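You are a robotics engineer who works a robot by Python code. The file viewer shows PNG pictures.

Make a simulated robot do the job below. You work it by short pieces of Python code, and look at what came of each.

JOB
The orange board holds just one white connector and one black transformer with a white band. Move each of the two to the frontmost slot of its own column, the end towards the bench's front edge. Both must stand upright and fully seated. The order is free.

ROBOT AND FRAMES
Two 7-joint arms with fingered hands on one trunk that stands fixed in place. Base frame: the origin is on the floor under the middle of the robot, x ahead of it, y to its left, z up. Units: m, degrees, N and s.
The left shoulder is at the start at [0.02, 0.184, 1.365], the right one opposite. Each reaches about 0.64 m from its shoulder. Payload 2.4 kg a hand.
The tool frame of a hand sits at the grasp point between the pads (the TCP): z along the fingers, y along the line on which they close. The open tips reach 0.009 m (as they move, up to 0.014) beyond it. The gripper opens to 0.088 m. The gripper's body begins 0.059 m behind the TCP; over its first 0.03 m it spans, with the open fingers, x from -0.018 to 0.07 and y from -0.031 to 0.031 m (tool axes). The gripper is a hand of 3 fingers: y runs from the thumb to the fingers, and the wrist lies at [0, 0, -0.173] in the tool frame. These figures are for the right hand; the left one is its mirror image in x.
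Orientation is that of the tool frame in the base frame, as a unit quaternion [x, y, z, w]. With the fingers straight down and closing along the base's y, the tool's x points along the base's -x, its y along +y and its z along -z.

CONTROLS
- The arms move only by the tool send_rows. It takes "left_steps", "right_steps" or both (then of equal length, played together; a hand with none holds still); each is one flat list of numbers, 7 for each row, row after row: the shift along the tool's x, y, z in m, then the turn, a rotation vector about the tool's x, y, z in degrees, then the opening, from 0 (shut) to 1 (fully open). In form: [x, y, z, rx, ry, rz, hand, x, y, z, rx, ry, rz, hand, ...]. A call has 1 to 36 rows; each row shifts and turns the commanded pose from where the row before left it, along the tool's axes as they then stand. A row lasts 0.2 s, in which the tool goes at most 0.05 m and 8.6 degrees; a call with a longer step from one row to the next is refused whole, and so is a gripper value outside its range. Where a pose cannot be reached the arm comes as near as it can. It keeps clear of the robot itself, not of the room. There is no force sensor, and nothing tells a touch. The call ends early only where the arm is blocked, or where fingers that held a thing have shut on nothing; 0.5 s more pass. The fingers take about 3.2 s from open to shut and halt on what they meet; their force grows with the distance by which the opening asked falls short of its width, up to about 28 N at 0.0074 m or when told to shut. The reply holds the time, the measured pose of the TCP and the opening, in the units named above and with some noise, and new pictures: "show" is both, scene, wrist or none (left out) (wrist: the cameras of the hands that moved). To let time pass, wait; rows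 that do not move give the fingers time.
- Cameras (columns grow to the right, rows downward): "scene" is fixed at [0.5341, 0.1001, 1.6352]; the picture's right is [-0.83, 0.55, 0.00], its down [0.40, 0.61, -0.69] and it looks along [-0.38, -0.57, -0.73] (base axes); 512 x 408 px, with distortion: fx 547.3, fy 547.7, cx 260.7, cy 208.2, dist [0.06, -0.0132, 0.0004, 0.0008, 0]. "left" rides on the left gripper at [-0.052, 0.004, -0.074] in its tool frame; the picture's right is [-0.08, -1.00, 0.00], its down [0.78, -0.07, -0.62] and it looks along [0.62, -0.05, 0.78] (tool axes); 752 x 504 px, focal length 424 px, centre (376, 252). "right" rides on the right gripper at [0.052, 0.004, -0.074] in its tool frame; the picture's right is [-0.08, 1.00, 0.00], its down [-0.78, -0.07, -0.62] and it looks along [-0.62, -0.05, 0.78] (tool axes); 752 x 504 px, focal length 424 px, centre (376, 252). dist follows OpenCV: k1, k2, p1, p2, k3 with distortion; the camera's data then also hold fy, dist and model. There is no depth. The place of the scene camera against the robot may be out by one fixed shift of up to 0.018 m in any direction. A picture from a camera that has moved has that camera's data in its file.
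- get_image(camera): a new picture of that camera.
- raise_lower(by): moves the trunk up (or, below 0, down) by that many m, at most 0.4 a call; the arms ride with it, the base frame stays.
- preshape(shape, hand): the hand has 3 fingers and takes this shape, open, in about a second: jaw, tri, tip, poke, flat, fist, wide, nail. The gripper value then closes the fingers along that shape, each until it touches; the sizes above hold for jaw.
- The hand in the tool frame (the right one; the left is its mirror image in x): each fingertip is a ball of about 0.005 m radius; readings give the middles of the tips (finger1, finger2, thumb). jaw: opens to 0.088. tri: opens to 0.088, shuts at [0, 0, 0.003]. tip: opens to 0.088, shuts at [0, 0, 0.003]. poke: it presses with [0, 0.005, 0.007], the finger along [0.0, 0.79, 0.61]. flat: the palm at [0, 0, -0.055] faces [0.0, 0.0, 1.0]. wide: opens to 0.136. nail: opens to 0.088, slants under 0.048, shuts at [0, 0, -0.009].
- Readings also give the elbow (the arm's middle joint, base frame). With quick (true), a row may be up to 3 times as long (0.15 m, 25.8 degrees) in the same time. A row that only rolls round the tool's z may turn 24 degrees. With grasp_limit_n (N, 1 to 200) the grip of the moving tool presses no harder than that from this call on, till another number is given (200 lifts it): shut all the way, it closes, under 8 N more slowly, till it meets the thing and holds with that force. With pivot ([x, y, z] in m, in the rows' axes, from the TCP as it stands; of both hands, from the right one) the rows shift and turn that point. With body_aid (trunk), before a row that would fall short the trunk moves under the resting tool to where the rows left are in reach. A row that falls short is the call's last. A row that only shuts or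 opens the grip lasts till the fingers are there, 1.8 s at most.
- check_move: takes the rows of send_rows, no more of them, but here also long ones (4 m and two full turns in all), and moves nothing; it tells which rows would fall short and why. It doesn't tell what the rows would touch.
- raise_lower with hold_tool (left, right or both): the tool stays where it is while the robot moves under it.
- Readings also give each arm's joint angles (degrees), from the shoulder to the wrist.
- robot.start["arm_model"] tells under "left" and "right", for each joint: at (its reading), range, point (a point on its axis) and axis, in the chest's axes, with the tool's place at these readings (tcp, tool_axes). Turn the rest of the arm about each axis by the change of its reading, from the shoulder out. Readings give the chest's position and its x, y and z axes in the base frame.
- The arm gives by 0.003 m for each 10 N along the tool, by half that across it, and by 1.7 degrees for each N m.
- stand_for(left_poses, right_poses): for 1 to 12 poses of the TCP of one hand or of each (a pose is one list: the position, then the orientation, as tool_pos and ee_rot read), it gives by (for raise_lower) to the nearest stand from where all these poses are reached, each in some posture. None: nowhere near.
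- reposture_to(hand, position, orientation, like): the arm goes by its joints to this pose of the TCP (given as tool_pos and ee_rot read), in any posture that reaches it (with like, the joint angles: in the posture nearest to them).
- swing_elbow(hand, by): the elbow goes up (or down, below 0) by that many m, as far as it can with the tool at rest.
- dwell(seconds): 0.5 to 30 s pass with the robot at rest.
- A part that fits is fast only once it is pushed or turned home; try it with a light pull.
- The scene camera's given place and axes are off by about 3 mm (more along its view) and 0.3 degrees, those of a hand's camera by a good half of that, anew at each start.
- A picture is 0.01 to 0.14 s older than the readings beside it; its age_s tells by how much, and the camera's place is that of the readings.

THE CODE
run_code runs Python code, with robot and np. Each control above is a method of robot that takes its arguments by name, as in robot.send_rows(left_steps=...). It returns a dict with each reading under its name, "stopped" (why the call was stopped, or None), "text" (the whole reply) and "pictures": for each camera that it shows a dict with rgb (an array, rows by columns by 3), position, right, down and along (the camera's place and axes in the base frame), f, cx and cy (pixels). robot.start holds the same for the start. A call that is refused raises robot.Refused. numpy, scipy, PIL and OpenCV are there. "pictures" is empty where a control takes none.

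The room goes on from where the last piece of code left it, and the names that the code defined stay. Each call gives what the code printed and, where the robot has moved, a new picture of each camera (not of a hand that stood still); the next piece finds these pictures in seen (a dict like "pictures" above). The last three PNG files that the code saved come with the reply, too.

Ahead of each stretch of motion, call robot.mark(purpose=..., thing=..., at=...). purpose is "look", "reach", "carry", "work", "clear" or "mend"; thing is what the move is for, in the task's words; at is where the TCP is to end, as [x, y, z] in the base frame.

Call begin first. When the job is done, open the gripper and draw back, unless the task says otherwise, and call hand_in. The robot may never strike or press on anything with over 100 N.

Request:
begin()

```text
The code runs in /workdir/runs/start0.
t: 0.0
left_tool_pos: [0.2708, -0.0515, 1.1709]
left_ee_rot: [-0.001, 1.0, 0.001, 0.0]
left_grip_width: 0.0879
left_shape: jaw
left_fingertips: [[-0.0081, 0.0499, 0.0032], [0.0078, 0.0487, 0.0033], [-0.0004, -0.0501, 0.0028]]
left_joint angles: [103.0, 0.3, 72.1, 96.9, 101.4, 71.2, 2.7]
left_elbow: [0.2546, 0.1615, 1.4131]
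right_tool_pos: [0.2124, -0.2831, 1.2058]
right_ee_rot: [-0.001, 1.0, 0.0, 0.0]
right_grip_width: 0.088
right_shape: jaw
right_fingertips: [[0.0083, 0.0494, 0.0043], [-0.0079, 0.0499, 0.0041], [-0.0003, -0.0499, 0.0026]]
right_joint angles: [169.3, 30.9, -17.6, 137.5, -52.4, -32.4, -67.7]
right_elbow: [0.0823, -0.3113, 1.5587]
trunk travel left (down, up): [-0.578, 0.252]
chest position: [-0.0003, 0.0009, 1.3648]
chest axes: [[1.0, 0.0, -0.0002], [0.0, 1.0, 0.0001], [0.0002, -0.0001, 1.0]]
at 0 s; pictures: scene, right, left
```

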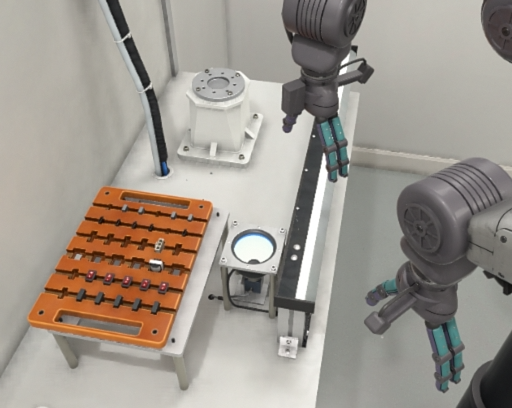

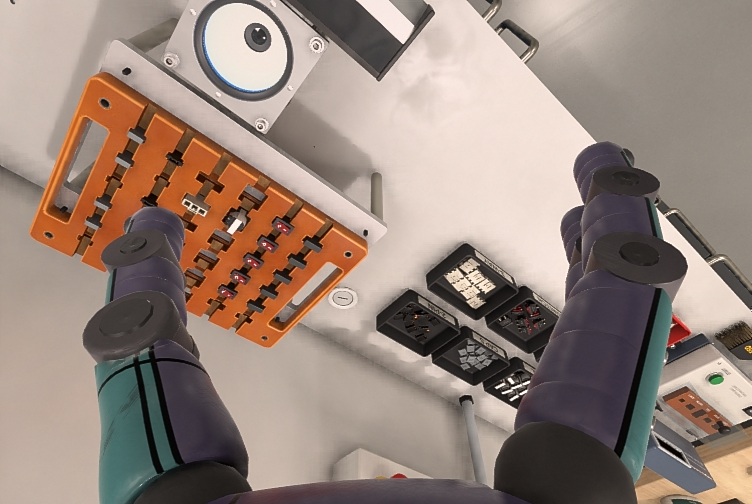

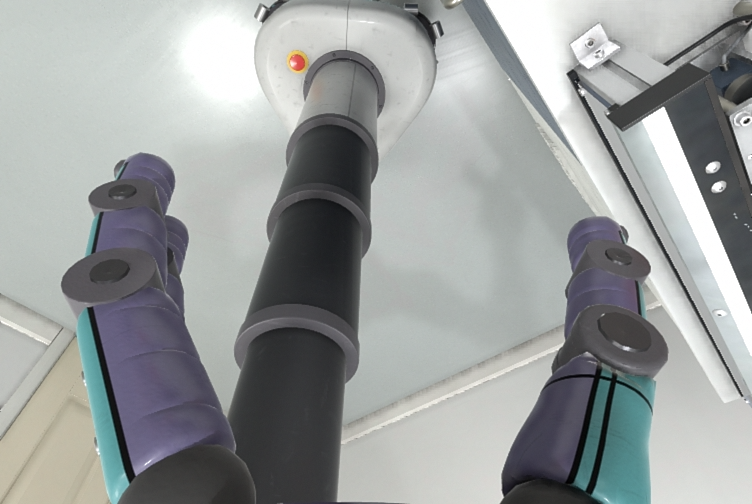

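```python
import cv2, json
from PIL import Image
S=robot.start
print(S.keys())
for k,p in S['pictures'].items():
    print(k,{a:(b if a!='rgb' else b.shape) for a,b in p.items()})
print(S['arm_model'])
def crop(p,box,s,name):
    im=Image.fromarray(np.asarray(p['rgb']).astype(np.uint8)).crop(box)
    im=im.resize((im.width*s,im.height*s),Image.BICUBIC); im.save(name)
crop(S['pictures']['scene'],(20,170,240,360),5,'a.png')
crop(S['pictures']['right'],(20,50,390,360),4,'b.png')
```

```text
dict_keys(['stopped', 'text', 't', 'left_tool_pos', 'left_ee_rot', 'left_grip_width', 'left_shape', 'left_fingertips', 'left_joint angles', 'left_elbow', 'right_tool_pos', 'right_ee_rot', 'right_grip_width', 'right_shape', 'right_fingertips', 'right_joint angles', 'right_elbow', 'trunk travel left (down, up)', 'chest position', 'chest axes', 'pictures', 'arm_model'])
scene {'position': array([0.5341, 0.1001, 1.6352]), 'right': array([-0.8328,  0.5536,  0.    ]), 'down': array([ 0.4025,  0.6055, -0.6866]), 'along': array([-0.3801, -0.5718, -0.727 ]), 'f': 547.3, 'cx': 260.7, 'cy': 208.2, 'fy': 547.7, 'dist': array([ 0.06  , -0.0132,  0.0004,  0.0008,  0.    ]), 'model': 'radial', 'age_s': 0.066, 'rgb': (408, 512, 3)}
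right {'position': array([ 0.1596, -0.2785,  1.2806]), 'right': array([8.410e-02, 9.965e-01, 4.000e-04]), 'down': array([ 0.7812, -0.0661,  0.6209]), 'along': array([ 0.6186, -0.0519, -0.7839]), 'f': 424.0, 'cx': 376.0, 'cy': 252.0, 'age_s': 0.024, 'rgb': (504, 752, 3)}
left {'position': array([ 0.3235, -0.0473,  1.2457]), 'right': array([ 0.0853, -0.9963, -0.0011]), 'down': array([-0.7809, -0.0675,  0.621 ]), 'along': array([-0.6188, -0.0521, -0.7838]), 'f': 424.0, 'cx': 376.0, 'cy': 252.0, 'age_s': 0.045, 'rgb': (504, 752, 3)}
{'left': {'at': [103.03, 0.3, 72.11, 96.94, 101.4, 71.16, 2.75], 'range': [[-66.0, 170.0], [-23.0, 147.0], [-147.0, 147.0], [2.0, 144.0], [-164.0, 164.0], [-115.0, 115.0], [-172.0, 172.0]], 'point': [[0.0197, 0.1233, 0.0002], [0.0197, 0.1845, 0.0002], [0.0896, 0.1849, 0.0164], [0.2547, 0.1608, 0.0464], [0.2771, 0.0911, 0.0285], [0.2705, -0.0508, -0.02], [0.2706, -0.0508, -0.075]], 'axis': [[0.0, -1.0, 0.0001], [-0.2257, 0.0001, 0.9742], [-0.9742, -0.0053, -0.2257], [0.2132, 0.3071, -0.9275], [0.0441, 0.9453, 0.3231], [0.9989, -0.0469, 0.0009], [-0.0009, -0.0002, 1.0]], 'slides': [False, False, False, False, False, False, False], 'tcp': [0.2707, -0.0508, -0.1931], 'tool_axes': [[-1.0, -0.0011, -0.0009], [-0.0011, 1.0, 0.0002], [0.0009, 0.0002, -1.0]]}, 'right': {'at': [169.33, 30.89, -17.59, 137.53, -52.45, -32.41, -67.68], 'range': [[-66.0, 170.0], [-23.0, 147.0], [-147.0, 147.0], [2.0, 144.0], [-164.0, 164.0], [-115.0, 115.0], [-172.0, 172.0]], 'point': [[0.0197, -0.123, 0.0002], [0.0197, -0.1842, 0.0003], [0.0311, -0.221, 0.0608], [0.0815, -0.3137, 0.1934], [0.1369, -0.3134, 0.1423], [0.2113, -0.2829, 0.0156], [0.2114, -0.2829, -0.0394]], 'axis': [[0.0, -1.0, 0.0001], [0.9827, 0.0, -0.185], [0.1587, -0.5133, 0.8434], [0.3876, 0.8181, 0.4249], [0.4961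, 0.2035, -0.8441], [0.3798, -0.9251, 0.0002], [0.0003, -0.0001, -1.0]], 'slides': [False, False, False, False, False, False, False], 'tcp': [0.2114, -0.2829, -0.1575], 'tool_axes': [[-1.0, -0.0001, -0.0003], [-0.0001, 1.0, -0.0001], [0.0003, -0.0001, -1.0]]}}
at 0 s; pictures: a.png, b.png
```

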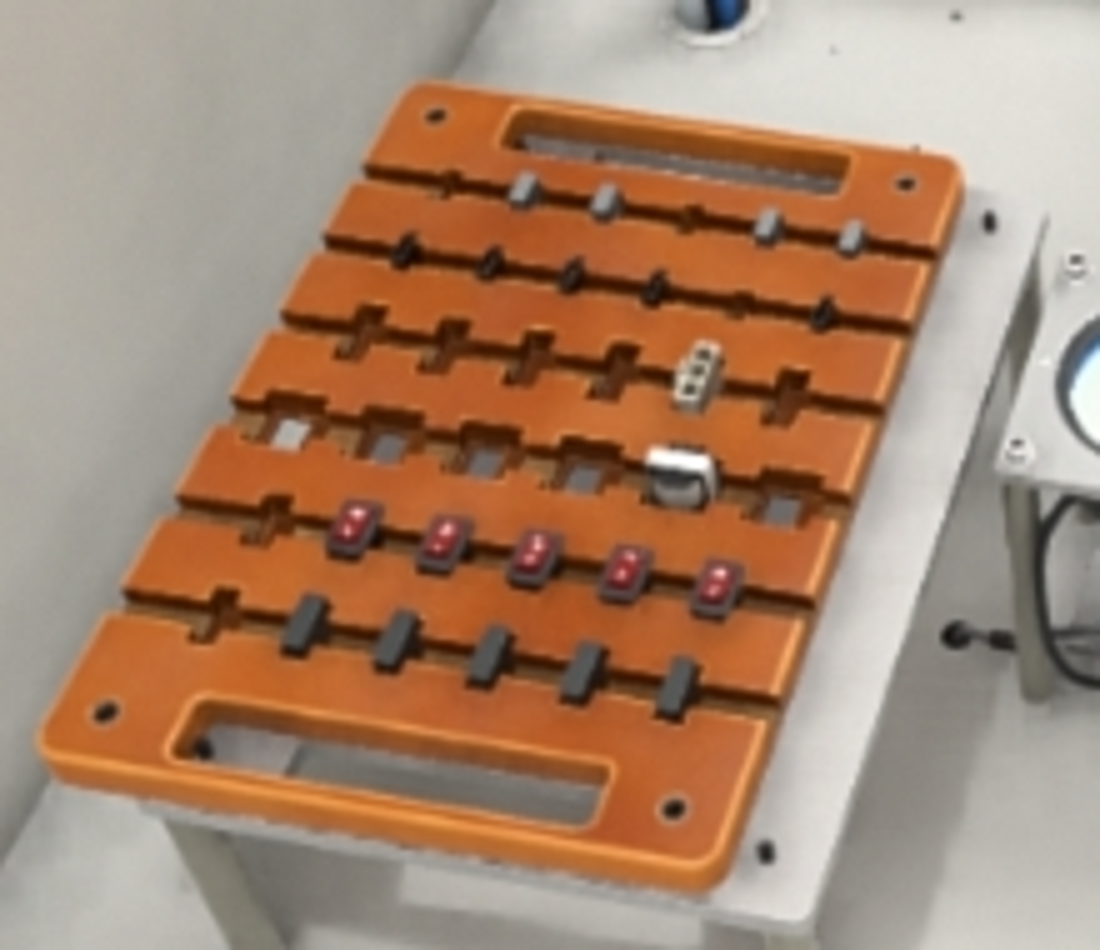

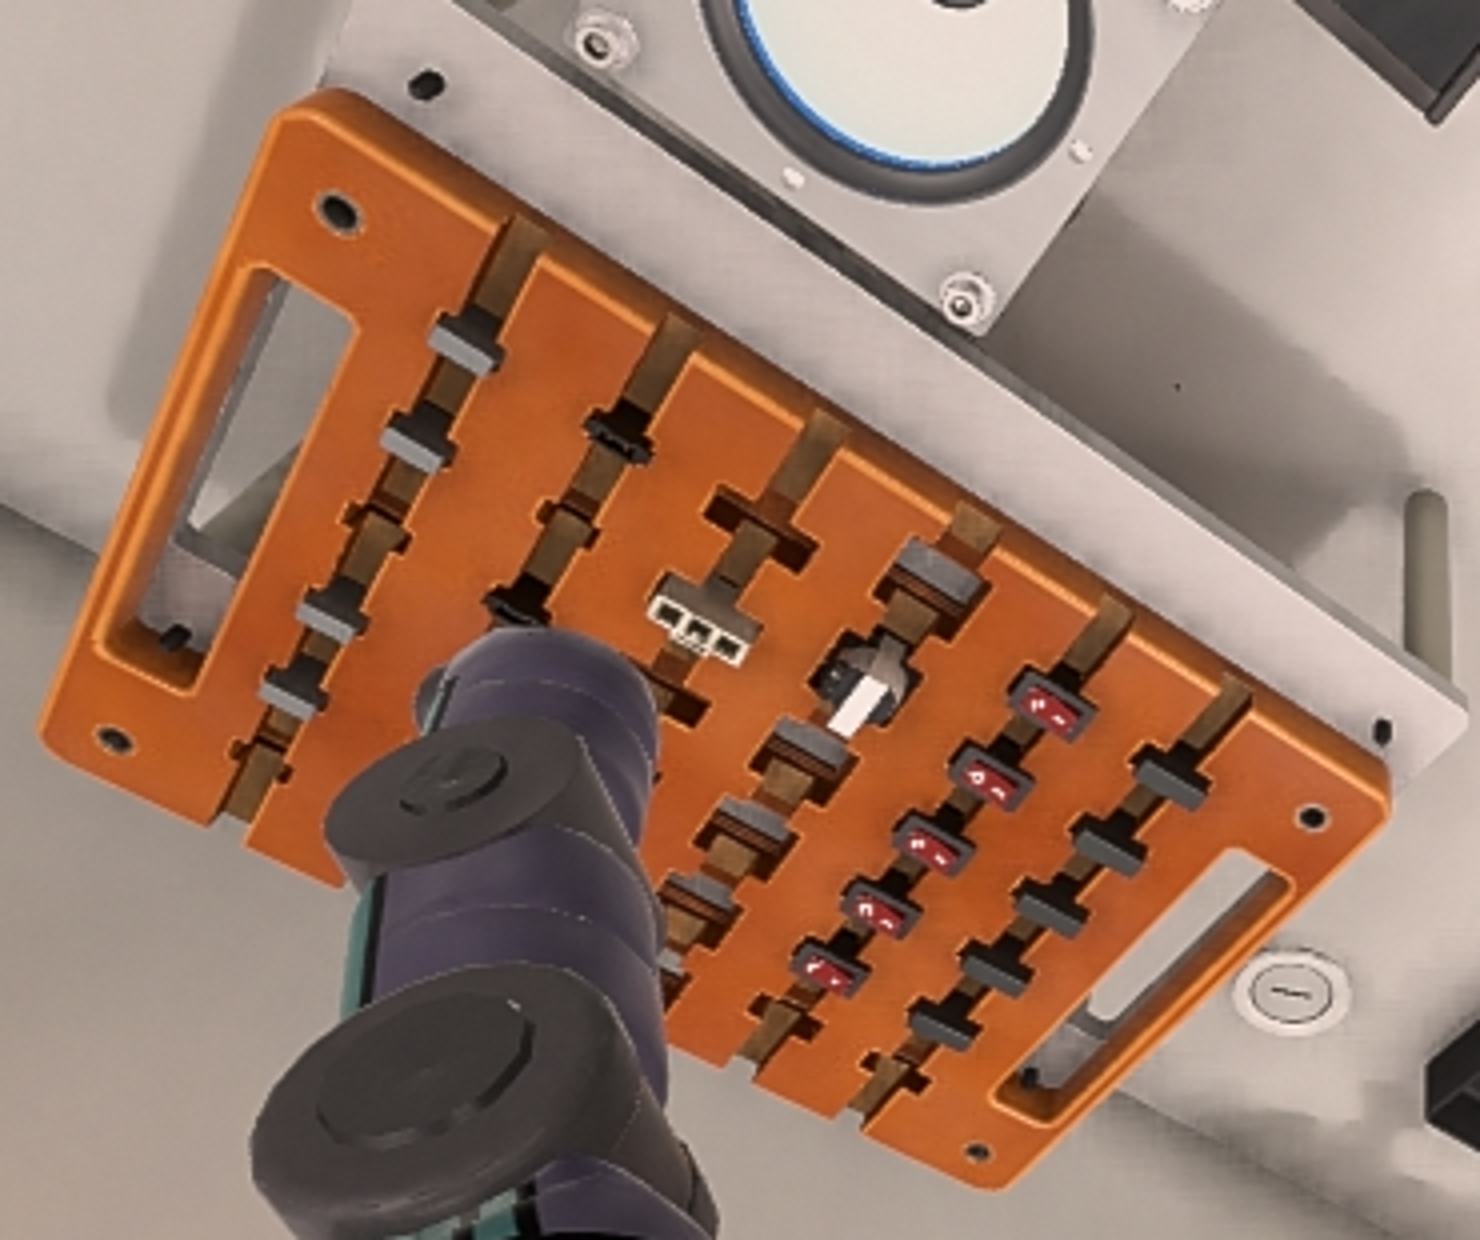

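```python
from scipy.spatial.transform import Rotation as Rot
from scipy.optimize import least_squares
np.set_printoptions(precision=4,suppress=True,linewidth=150)
def ray(p,u,v):
    fy=p.get('fy',p['f'])
    if 'dist' in p and p['dist'] is not None:
        K=np.array([[p['f'],0,p['cx']],[0,fy,p['cy']],[0,0,1]])
        x,y=cv2.undistortPoints(np.array([[[u,v]]],float),K,np.array(p['dist'],float))[0,0]
    else:
        x,y=(u-p['cx'])/p['f'],(v-p['cy'])/fy
    d=x*np.array(p['right'])+y*np.array(p['down'])+np.array(p['along'])
    return np.array(p['position']),d/np.linalg.norm(d)
def proj(p,X):
    X=np.atleast_2d(X)-np.array(p['position'])
    c=np.stack([X@np.array(p['right']),X@np.array(p['down']),X@np.array(p['along'])],1)
    fy=p.get('fy',p['f'])
    K=np.array([[p['f'],0,p['cx']],[0,fy,p['cy']],[0,0,1]])
    d=np.array(p['dist'],float) if p.get('dist') is not None else np.zeros(5)
    return cv2.projectPoints(c,np.zeros(3),np.zeros(3),K,d)[0][:,0]
def tri(rays):
    A=np.zeros((3,3));b=np.zeros(3)
    for o,d in rays:
        M=np.eye(3)-np.outer(d,d);A+=M;b+=M@o
    X=np.linalg.solve(A,b)
    return X,[np.linalg.norm(np.cross(X-o,d)) for o,d in rays]
def onz(p,u,v,z):
    o,d=ray(p,u,v);return o+d*(z-o[2])/d[2]
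sc0=S['pictures']['scene'];r0=S['pictures']['right']
cs=lambda x,y:(20+x/5-.5,170+y/5-.5)
cr=lambda x,y:(20+x/4-.5,50+y/4-.5)
prs={'h1':((905,184),(338,213)),'h2':((435,116),(114,740)),'h3':((673,808),(1311,818)),'h4':((106,712),(978,1152)),
'conn':((698,370),(697,631)),'tr':((680,460),(860,705)),'red1':((718,580),(1052,712)),'red5':((355,522),(828,971)),'grey1':((851,234),(462,347)),'pin1':((989,214),(420,90)),'pin2':((766,846),(1384,737))}
P={}
for k,(a,b) in prs.items():
    X,e=tri([ray(sc0,*cs(*a)),ray(r0,*cr(*b))]);P[k]=X;print(k,X,np.round(e,4))
for a,b in [('h1','h2'),('h3','h4'),('h1','h3'),('h2','h4')]:
    d=P[b]-P[a];print(a,b,np.linalg.norm(d),np.degrees(np.arctan2(d[1],d[0])))
```

```text
h1 [ 0.2574 -0.5042  0.9437] [0.0011 0.0011]
h2 [ 0.3796 -0.6264  0.9408] [0.0027 0.0027]
h3 [ 0.4317 -0.3316  0.9362] [0.0003 0.0003]
h4 [ 0.5555 -0.4522  0.9361] [0.0018 0.0018]
conn [ 0.3559 -0.4648  0.9481] [0.001 0.001]
tr [ 0.3776 -0.4322  0.9511] [0.0012 0.0012]
red1 [ 0.387  -0.3888  0.9455] [0.0009 0.0009]
red5 [ 0.4699 -0.4715  0.9429] [0.002 0.002]
grey1 [ 0.2855 -0.4904  0.9469] [0.0016 0.0016]
pin1 [ 0.2376 -0.4809  0.9376] [0.001 0.001]
pin2 [ 0.4137 -0.3108  0.9275] [0.0002 0.0002]
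h1 h2 0.17281495041932923 -44.96717823032055
h3 h4 0.17280709174407746 -44.27021455872832
h1 h3 0.2454990074756186 44.72602994385266
h2 h4 0.24753141223456623 44.727991432714504
at 0 s; pictures: none, as the robot has not moved
```

```python
R0=Rot.from_quat([0,1,0,0])
def Ryaw(a): return Rot.from_euler('z',a,degrees=True)*R0
cmd={'p':np.array(S['right_tool_pos'],float),'R':Rot.from_quat(S['right_ee_rot']),'g':1.0}
def rows_for(poses,c=None):
    c=dict(cmd if c is None else c);rows=[]
    for p,R,g in poses:
        rows+=list(c['R'].inv().apply(np.array(p)-c['p']))+list((c['R'].inv()*R).as_rotvec(degrees=True))+[g]
        c={'p':np.array(p,float),'R':R,'g':g}
    return [float(x) for x in rows],c
def line(p,R=None,g=None,n=5,c=None,smooth=True):
    c=cmd if c is None else c
    R=c['R'] if R is None else R; g=c['g'] if g is None else g
    rv=(R*c['R'].inv()).as_rotvec();out=[]
    for i in range(1,n+1):
        t=i/n;s=(0.5*t+0.5*(3*t*t-2*t**3)) if smooth else t
        out.append((c['p']+(np.array(p)-c['p'])*s,Rot.from_rotvec(rv*s)*c['R'],c['g']+(g-c['g'])*t))
    return out
log=[]
def rep(r):
    R=Rot.from_quat(r['right_ee_rot'])
    print('t',r['t'],'stop',r['stopped'],'pos',r['right_tool_pos'],'err mm',(np.array(r['right_tool_pos'])-cmd['p'])*1000,'rot err',(R*cmd['R'].inv()).as_rotvec(degrees=True),'w',r['right_grip_width'])
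    print(' tips',r['right_fingertips'],'joints',r['right_joint angles'],'elbow',r['right_elbow'])
def go(poses,**kw):
    global cmd
    rows,c=rows_for(poses)
    r=robot.send_rows(right_steps=rows,**kw)
    cmd=c;log.append(r);rep(r);return r
Rg=Ryaw(45)
q=list(Rg.as_quat())
print(robot.stand_for(right_poses=[[0.356,-0.465,1.01]+q,[0.356,-0.465,0.945]+q,[0.335,-0.444,0.945]+q,[0.378,-0.432,0.945]+q,[0.357,-0.411,0.945]+q])['text'])
ps=line([0.356,-0.465,1.01],Rg,0.55,n=11)
ps2=ps+[([0.356,-0.465,0.945],Rg,0.3),([0.335,-0.444,0.945],Rg,0.3),([0.378,-0.432,0.945],Rg,0.3),([0.357,-0.411,0.945],Rg,0.3)]
print(robot.check_move(right_steps=rows_for(ps2)[0])['text'])
for i in range(4):
    g=robot.get_image(camera='right');print(g['text'])
print(g.keys())
```

```text
by: None
right hand would fall short: row 11, 12, 13, 14, 15 (row 11: the arm is stretched; short by 0.01 m and 1.0 degrees; the last pose is in reach with the trunk moved by -0.15 m; with body_aid the robot looks for a place from which the rows are in reach)
right fingertips at the last pose, as now bent (base frame): [[0.316, -0.382, 0.942], [0.327, -0.371, 0.942], [0.391, -0.447, 0.943]]
taken
taken
taken
taken
dict_keys(['stopped', 'text', 'taken', 'pictures'])
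at 0 s; pictures: scene
```

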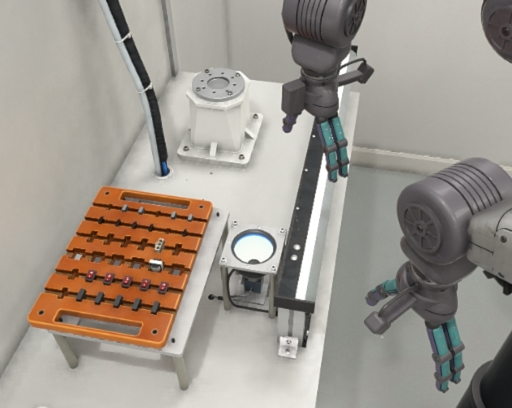

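```python
AM=S['arm_model']['right']
def fk(qd,AM=AM):
    T=np.eye(4);pts=[]
    for i in range(7):
        a=np.array(AM['axis'][i]);a/=np.linalg.norm(a);p=np.array(AM['point'][i])
        pts.append(T[:3,:3]@p+T[:3,3])
        Ri=Rot.from_rotvec(a*np.radians(qd[i]-AM['at'][i])).as_matrix()
        Ti=np.eye(4);Ti[:3,:3]=Ri;Ti[:3,3]=p-Ri@p;T=T@Ti
    return T[:3,:3]@np.array(AM['tcp'])+T[:3,3],Rot.from_matrix(T[:3,:3]@np.array(AM['tool_axes']).T),np.array(pts)
lo,hi=np.array(AM['range']).T
def ik(p,R,zc,q0):
    def f(q):
        t,Rr,_=fk(q);return np.r_[(t+[0,0,zc]-p)*1000,(Rr*R.inv()).as_rotvec(degrees=True)*3,(q-q0)*0.003]
    s=least_squares(f,np.clip(q0,lo+1e-3,hi-1e-3),bounds=(lo,hi));return s.x,np.linalg.norm(s.fun[:6])
pts=np.array(AM['point']);print(np.linalg.norm(pts[3]-pts[1]),np.linalg.norm(pts[5]-pts[3]))
for pz in ([0.356,-0.465,1.01],[0.356,-0.465,0.945],[0.335,-0.444,0.945],[0.378,-0.432,0.945],[0.357,-0.411,0.945]):
    print(pz,robot.stand_for(right_poses=[pz+q])['text'])
for dz in (-0.1,-0.15,-0.2,-0.25):
    qq=np.array(AM['at'])
    c=dict(cmd)
    for p,R,g in line([0.356,-0.465,1.01],Rg,0.55,n=11):
        qq,e=ik(p,R,1.365+dz,qq)
    print(dz,qq.round(0),round(e,2),fk(qq)[2][3]+[0,0,1.365+dz])
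    for pz in ([0.356,-0.465,0.945],[0.335,-0.444,0.945],[0.378,-0.432,0.945],[0.357,-0.411,0.945]):
        qq,e=ik(np.array(pz),Rg,1.365+dz,qq);print('   ',qq.round(0),round(e,2),fk(qq)[2][3]+[0,0,1.365+dz])
l0=S['pictures']['left']
print('bar screw',tri([ray(sc0,296,247),ray(l0,718,186)]),tri([ray(sc0,294,257),ray(l0,713,168)]))
print('bracket',tri([ray(sc0,288,349),ray(l0,590,42)]))
print('bar end',tri([ray(sc0,274,297),ray(l0,697,63)]),tri([ray(sc0,314,305),ray(l0,607,115)]))
print('ring screw',tri([ray(sc0,*cs(1017,445)),ray(r0,*cr(962,303))]))
```

```text
0.24057659902825126 0.2222825229297166
[0.356, -0.465, 1.01] by: -0.2
[0.356, -0.465, 0.945] by: None
[0.335, -0.444, 0.945] by: -0.2
[0.378, -0.432, 0.945] by: -0.2
[0.357, -0.411, 0.945] by: -0.2
-0.1 [ 104.   41.   -3.   44.   -7.  -56. -172.] 0.0 [ 0.1996 -0.3429  1.2835]
    [  78.   42.   22.   20.  -15.  -61. -172.] 0.0 [ 0.1957 -0.3355  1.2015]
    [  97.   46.   10.   54.  -22.  -44. -164.] 0.0 [ 0.1904 -0.3538  1.2608]
    [  82.   37.   18.   26.  -15.  -58. -166.] 0.0 [ 0.2093 -0.3231  1.2136]
    [  97.   40.    9.   55.  -20.  -43. -159.] 0.0 [ 0.2071 -0.3351  1.2637]
-0.15 [ 116.   39.  -11.   50.   -7.  -60. -172.] 0.0 [ 0.1947 -0.3396  1.2709]
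    [ 100.   42.   -0.   42.   -8.  -56. -172.] 0.0 [ 0.2003 -0.3432  1.2198]
    [ 112.   41.   -8.   63.  -10.  -44. -169.] 0.0 [ 0.1943 -0.3441  1.2583]
    [ 100.   36.   -1.   44.   -6.  -55. -167.] 0.0 [ 0.2144 -0.3253  1.2244]
    [ 111.   35.   -7.   64.   -8.  -43. -164.] 0.0 [ 0.2102 -0.3241  1.2606]
-0.2 [ 124.   37.  -16.   50.   -6.  -66. -172.] 0.0 [ 0.1881 -0.3347  1.2483]
    [ 113.   40.   -9.   49.   -7.  -59. -172.] 0.0 [ 0.1965 -0.3409  1.2109]
    [ 123.   38.  -15.   68.   -9.  -48. -170.] 0.0 [ 0.1871 -0.3374  1.2453]
    [ 112.   34.   -9.   51.   -5.  -58. -168.] 0.0 [ 0.2105 -0.3223  1.2147]
    [ 122.   32.  -13.   69.   -6.  -48. -165.] 0.0 [ 0.2025 -0.3173  1.2476]
-0.25 [ 122.   57.   43.   47.  -65.  -89. -153.] 0.0 [ 0.1529 -0.3747  1.1773]
    [ 114.   59.   43.   51.  -63.  -78. -151.] 0.0 [ 0.1532 -0.3808  1.153 ]
    [ 123.   67.   40.   69.  -72.  -78. -141.] 0.0 [ 0.121  -0.3983  1.1576]
    [ 112.   55.   45.   53.  -64.  -77. -145.] 0.0 [ 0.1677 -0.3697  1.1548]
    [ 120.   62.   43.   70.  -70.  -76. -135.] 0.0 [ 0.1404 -0.387   1.1621]
bar screw (array([ 0.1733, -0.3408,  0.9408]), [np.float64(0.0018117092020712203), np.float64(0.0018117092020712615)]) (array([ 0.1911, -0.322 ,  0.9468]), [np.float64(0.001775553079476777), np.float64(0.0017755530794767403)])
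bracket (array([ 0.2522, -0.2441,  0.8353]), [np.float64(0.0007439995666626421), np.float64(0.0007439995666627456)])
bar end (array([ 0.2605, -0.2765,  0.9402]), [np.float64(0.005588065493303488), np.float64(0.0055880654933034395)]) (array([ 0.2218, -0.2282,  0.9458]), [np.float64(0.00643918790942102), np.float64(0.006439187909421085)])
ring screw (array([ 0.2847, -0.3838,  0.9456]), [np.float64(4.235535816171259e-05), np.float64(4.235535816180948e-05)])
at 0 s; pictures: scene
```

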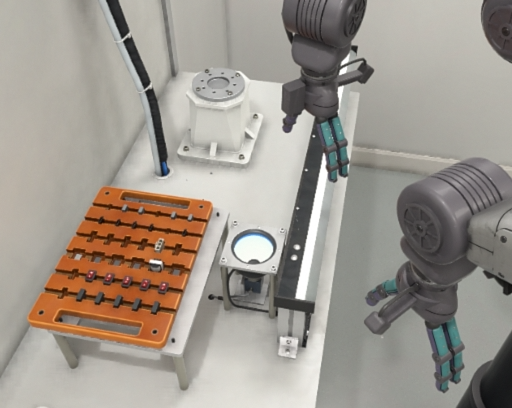

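```python
Rg=Ryaw(-135);q=list(Rg.as_quat())
PP=([0.356,-0.465,1.01],[0.356,-0.465,0.945],[0.335,-0.444,0.945],[0.378,-0.432,0.945],[0.357,-0.411,0.945])
print(robot.stand_for(right_poses=[p+q for p in PP])['text'])
for dz in (-0.15,-0.18,-0.2):
    qq=np.array(AM['at'])
    c=dict(cmd);c['p']=c['p']+[0,0,dz]
    for p,R,g in line([0.356,-0.465,1.01],Rg,0.55,n=11,c=c):
        qq,e=ik(p,R,1.365+dz,qq)
    print(dz,qq.round(0),round(e,2),fk(qq)[2][3]+[0,0,1.365+dz])
    for pz in PP[1:]:
        qq,e=ik(np.array(pz),Rg,1.365+dz,qq);print('   ',qq.round(0),round(e,2),fk(qq)[2][3]+[0,0,1.365+dz])
def snap(cam='right',n=6):
    ps=[robot.get_image(camera=cam)['pictures'][cam] for i in range(n)]
    p=dict(ps[-1]);p['rgb']=np.mean([np.asarray(x['rgb'],float) for x in ps],0).round().astype(np.uint8)
    for k in ('position','right','down','along'):
        p[k]=np.mean([x[k] for x in ps],0)
    p['sd']=np.std([x['position'] for x in ps],0)
    return p
r0a=snap();print(r0a['position'],r0a['sd'],r0a['right'],r0a['along'])
sc0a=snap('scene')
crop(r0a,(165,155,285,255),10,'b.png')
crop(sc0a,(135,228,195,285),16,'a.png')
```

```text
by: None
-0.15 [115.  38. -15.  50.  -2. -60.   6.] 0.0 [ 0.1982 -0.3356  1.2713]
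    [100.  39.  -8.  42.   2. -56.   4.] 0.0 [ 0.2057 -0.3369  1.2202]
    [111.  37. -14.  63.   1. -44.   5.] 0.0 [ 0.2027 -0.3342  1.2591]
    [100.  33.  -9.  44.   4. -55.   9.] 0.0 [ 0.2194 -0.3182  1.2246]
    [110.  31. -13.  64.   2. -43.  10.] 0.0 [ 0.2174 -0.3135  1.2611]
-0.18 [120.  37. -17.  51.  -2. -63.   6.] 0.0 [ 0.1941 -0.3327  1.2589]
    [107.  38. -12.  47.   1. -57.   5.] 0.0 [ 0.2036 -0.3363  1.2163]
    [118.  36. -17.  66.  -0. -46.   6.] 0.0 [ 0.1977 -0.3316  1.2522]
    [107.  33. -12.  49.   3. -56.   9.] 0.0 [ 0.2171 -0.3173  1.2201]
    [117.  30. -16.  67.   2. -46.  10.] 0.0 [ 0.2123 -0.311   1.2541]
-0.2 [123.  36. -19.  51.  -2. -66.   6.] 0.0 [ 0.1914 -0.3306  1.2487]
    [112.  38. -14.  49.   0. -58.   5.] 0.0 [ 0.2013 -0.3352  1.2112]
    [122.  35. -19.  68.  -1. -48.   6.] 0.0 [ 0.1938 -0.3293  1.246 ]
    [112.  32. -14.  51.   2. -57.   9.] 0.0 [ 0.2148 -0.3161  1.2149]
    [121.  30. -17.  69.   1. -48.  10.] 0.0 [ 0.2082 -0.3088  1.248 ]
[ 0.1596 -0.2785  1.2806] [0. 0. 0.] [0.0841 0.9965 0.0004] [ 0.6186 -0.0519 -0.7839]
at 0 s; pictures: scene, b.png, a.png
```

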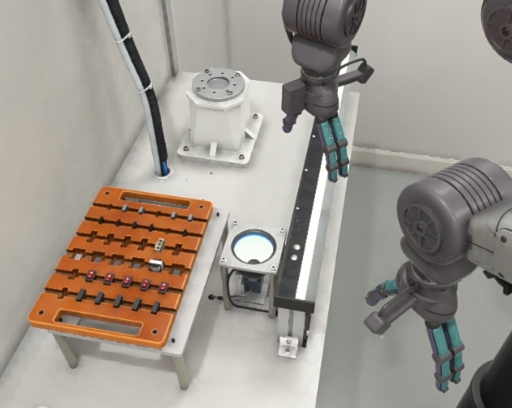

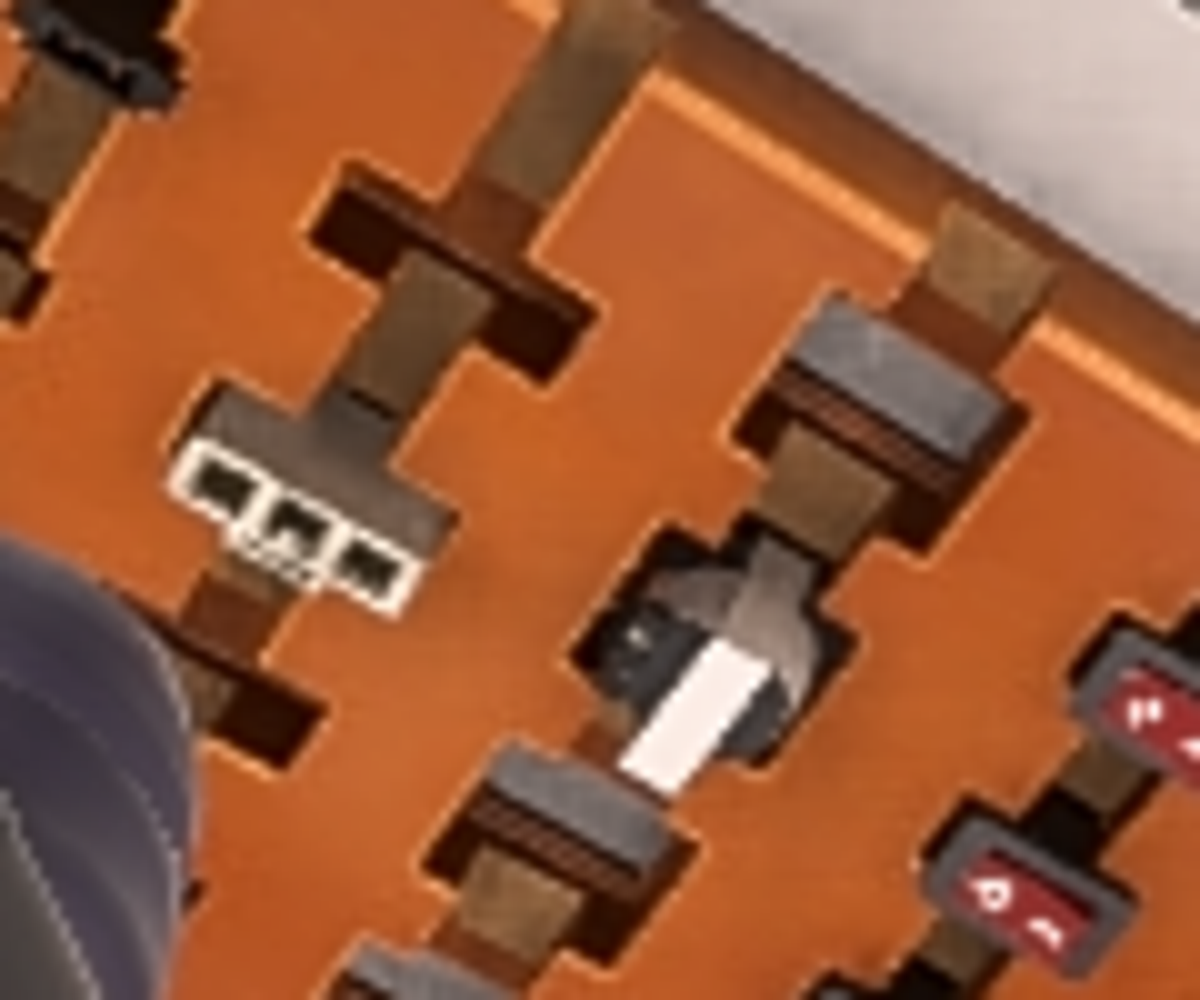

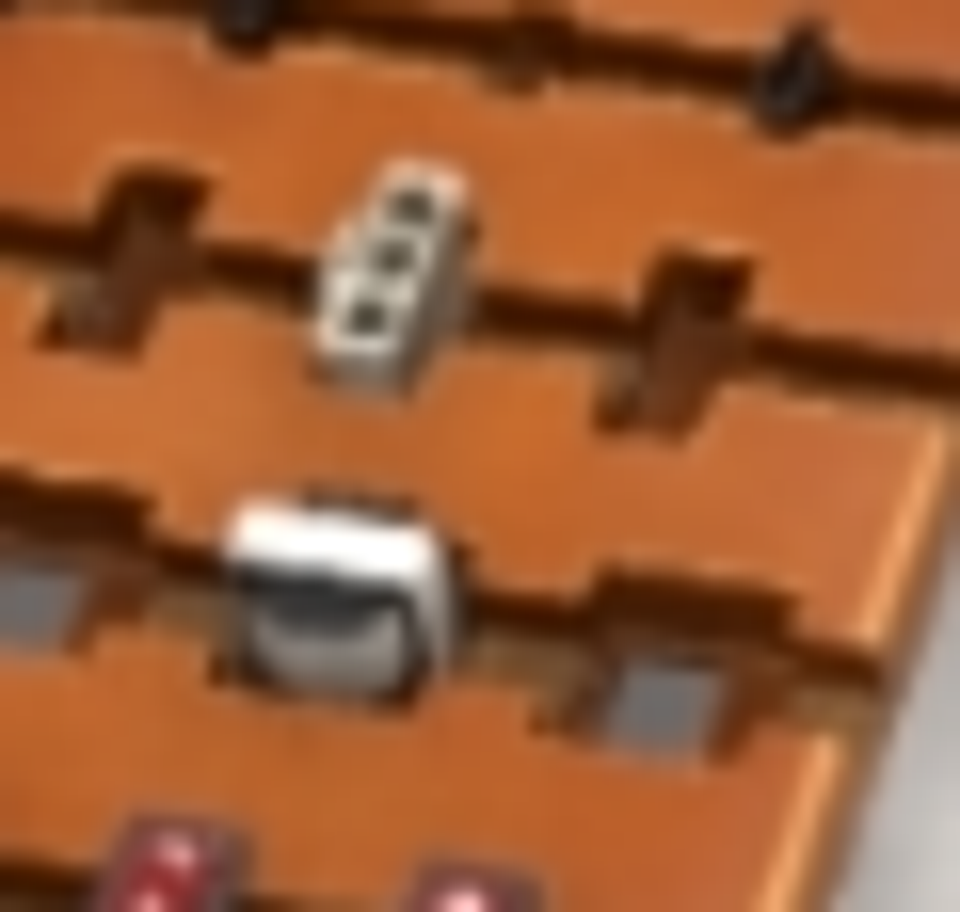

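```python
robot.mark(purpose='reach',thing='white connector',at=[0.356,-0.465,1.0])
r=robot.raise_lower(by=-0.19)
print(r['text'])
cmd['p']=np.array(r['right_tool_pos'],float)
r1=snap(n=1)
ps=line([0.356,-0.465,1.0],Rg,0.55,n=11)
ps2=ps+[([0.356,-0.465,0.945],Rg,0.3),([0.335,-0.444,0.945],Rg,0.3),([0.378,-0.432,0.945],Rg,0.3),([0.357,-0.411,0.945],Rg,0.3)]
print(robot.check_move(right_steps=rows_for(ps2)[0])['text'])
```

```text
t: 2.9
left_tool_pos: [0.2723, -0.0507, 0.9823]
left_ee_rot: [-0.001, 1.0, 0.001, 0.0]
left_grip_width: 0.0879
left_shape: jaw
left_fingertips: [[-0.0081, 0.0499, 0.0032], [0.0078, 0.0487, 0.0033], [-0.0004, -0.0501, 0.0028]]
left_joint angles: [103.2, 0.3, 72.2, 96.8, 101.6, 71.3, 2.6]
left_elbow: [0.2541, 0.1621, 1.2196]
right_tool_pos: [0.2127, -0.2841, 1.0177]
right_ee_rot: [-0.001, 1.0, 0.0, 0.0]
right_grip_width: 0.088
right_shape: jaw
right_fingertips: [[0.0083, 0.0494, 0.0043], [-0.0079, 0.0499, 0.0041], [-0.0003, -0.0499, 0.0026]]
right_joint angles: [169.5, 30.7, -17.6, 137.5, -52.0, -32.5, -68.0]
right_elbow: [0.0809, -0.3116, 1.3685]
trunk travel left (down, up): [-0.388, 0.442]
chest position: [-0.0004, 0.0002, 1.1735]
chest axes: [[1.0, 0.0, -0.0003], [0.0, 1.0, 0.0001], [0.0003, -0.0001, 1.0]]
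every row is in reach
right fingertips at the last pose, as now bent (base frame): [[0.396, -0.439, 0.94], [0.385, -0.451, 0.94], [0.32, -0.375, 0.941]]
at 3 s; pictures: scene, right, left
```

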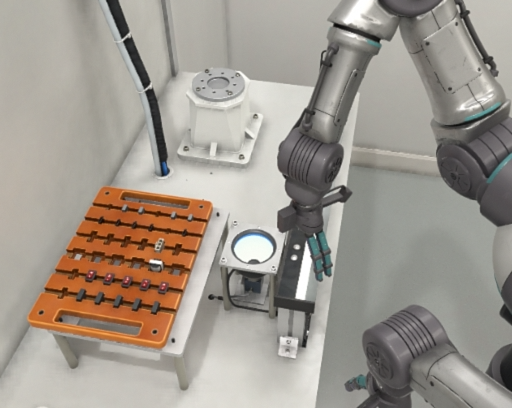

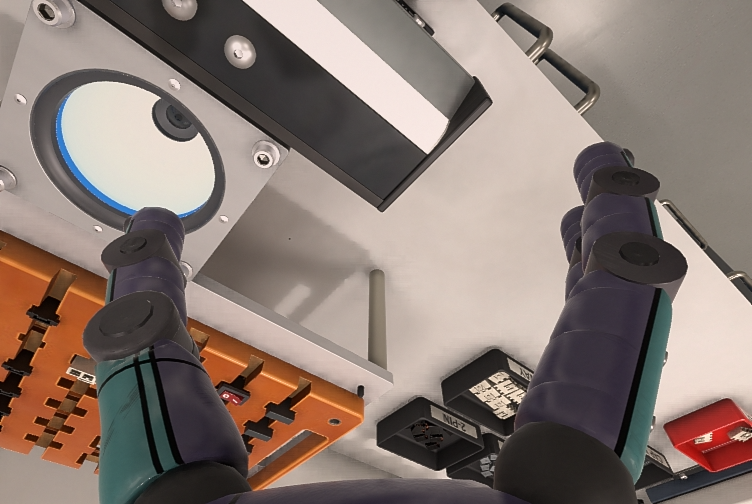

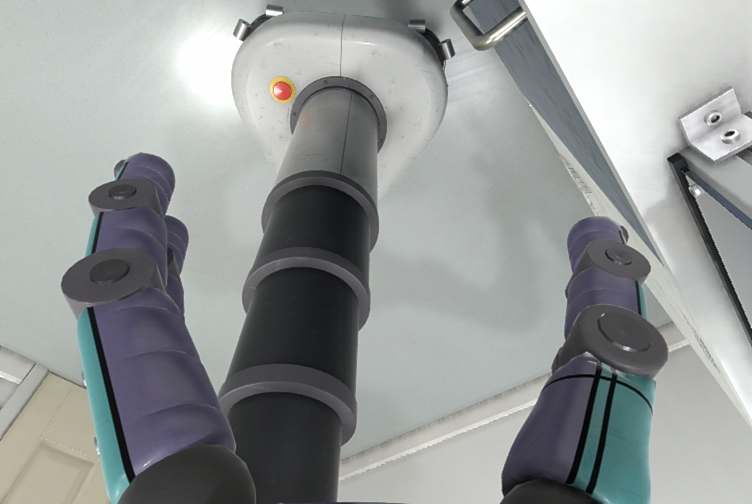

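```python
Rm=Rot.from_quat(S['right_ee_rot'])
CT={k:Rm.inv().apply(r0[k]) for k in ('right','down','along')}
CT['position']=Rm.inv().apply(r0['position']-np.array(S['right_tool_pos']));print(CT)
def camat(p,R,CT=CT):
    c={k:R.apply(CT[k]) for k in ('right','down','along')};c['position']=np.array(p)+R.apply(CT['position']);c.update(f=424.,cx=376.,cy=252.);return c
ps=line([0.3776,-0.4322,1.0],Rg,0.55,n=20)
for i,(p,R,g) in enumerate(ps):
    print(i+1,p,round(g,2),proj(camat(p,R),[P['tr'],P['conn'],[0.357,-0.411,0.938]]).round(0).tolist())
```

```text
{'right': array([-0.0861,  0.9963, -0.0004]), 'down': array([-0.7811, -0.0677, -0.6209]), 'along': array([-0.6185, -0.0531,  0.7839]), 'position': array([ 0.0528,  0.0047, -0.0748])}
1 [ 0.2174 -0.2883  1.0172] 0.98 [[180.0, 410.0], [112.0, 390.0], [206.0, 368.0]]
2 [ 0.2233 -0.2936  1.0166] 0.95 [[212.0, 413.0], [146.0, 396.0], [235.0, 370.0]]
3 [ 0.2301 -0.2997  1.0158] 0.93 [[248.0, 415.0], [182.0, 401.0], [267.0, 370.0]]
4 [ 0.2378 -0.3066  1.015 ] 0.91 [[286.0, 414.0], [220.0, 404.0], [301.0, 367.0]]
5 [ 0.2462 -0.3142  1.0141] 0.89 [[325.0, 409.0], [259.0, 404.0], [336.0, 361.0]]
6 [ 0.2552 -0.3223  1.0131] 0.86 [[364.0, 402.0], [298.0, 401.0], [370.0, 350.0]]
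7 [ 0.2648 -0.3309  1.0121] 0.84 [[402.0, 389.0], [335.0, 394.0], [402.0, 335.0]]
8 [ 0.2747 -0.3398  1.011 ] 0.82 [[438.0, 373.0], [369.0, 384.0], [430.0, 316.0]]
9 [ 0.2849 -0.3489  1.01  ] 0.8 [[470.0, 351.0], [400.0, 371.0], [454.0, 292.0]]
10 [ 0.2952 -0.3581  1.0089] 0.78 [[497.0, 326.0], [426.0, 354.0], [471.0, 264.0]]
11 [ 0.3054 -0.3674  1.0077] 0.75 [[517.0, 296.0], [447.0, 335.0], [480.0, 233.0]]
12 [ 0.3156 -0.3765  1.0067] 0.73 [[528.0, 264.0], [461.0, 315.0], [479.0, 201.0]]
13 [ 0.3255 -0.3854  1.0056] 0.71 [[529.0, 232.0], [469.0, 294.0], [468.0, 171.0]]
14 [ 0.3351 -0.394   1.0046] 0.69 [[520.0, 201.0], [469.0, 275.0], [448.0, 145.0]]
15 [ 0.3441 -0.4021  1.0036] 0.66 [[502.0, 175.0], [463.0, 258.0], [420.0, 126.0]]
16 [ 0.3525 -0.4097  1.0027] 0.64 [[477.0, 155.0], [453.0, 246.0], [389.0, 115.0]]
17 [ 0.3602 -0.4166  1.0019] 0.62 [[449.0, 142.0], [441.0, 237.0], [358.0, 111.0]]
18 [ 0.367  -0.4227  1.0011] 0.59 [[421.0, 136.0], [428.0, 232.0], [329.0, 113.0]]
19 [ 0.3729 -0.428   1.0005] 0.57 [[396.0, 135.0], [416.0, 231.0], [305.0, 119.0]]
20 [ 0.3776 -0.4322  1.    ] 0.55 [[375.0, 137.0], [405.0, 231.0], [287.0, 127.0]]
at 3 s; pictures: none, as the robot has not moved
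```

```python
robot.mark(purpose='reach',thing='black transformer with a white band',at=[0.3776,-0.4322,1.0])
r=go(ps[:8]);r2=snap();r2['rd']=r
r=go(ps[8:]);r3=snap();r3['rd']=r
crop(r2,(320,280,520,440),6,'a.png')
crop(r3,(240,70,480,280),5,'b.png')
```

```text
t 5.0 stop None pos [0.2751, -0.3399, 1.0101] err mm [ 0.3976 -0.1144 -0.9448] rot err [ 0.1035 -0.049  -0.2382] w 0.0725
 tips [[0.0086, 0.0396, 0.0037], [-0.0077, 0.0392, 0.0041], [-0.0006, -0.0374, 0.004]] joints [155.6, 30.8, -18.4, 112.9, -31.1, -36.8, -44.1] elbow [0.1261, -0.3152, 1.3494]
t 7.9 stop None pos [0.3775, -0.4315, 0.9983] err mm [-0.1  0.7 -1.7] rot err [ 0.3615  0.0257 -0.0776] w 0.048
 tips [[0.0074, 0.0297, 0.0042], [-0.0079, 0.0284, 0.0033], [-0.0005, -0.0305, 0.0031]] joints [119.7, 30.2, -18.1, 53.6, 2.4, -62.0, 9.1] elbow [0.2093, -0.3148, 1.2507]
at 8 s; pictures: scene, right, a.png, b.png
```

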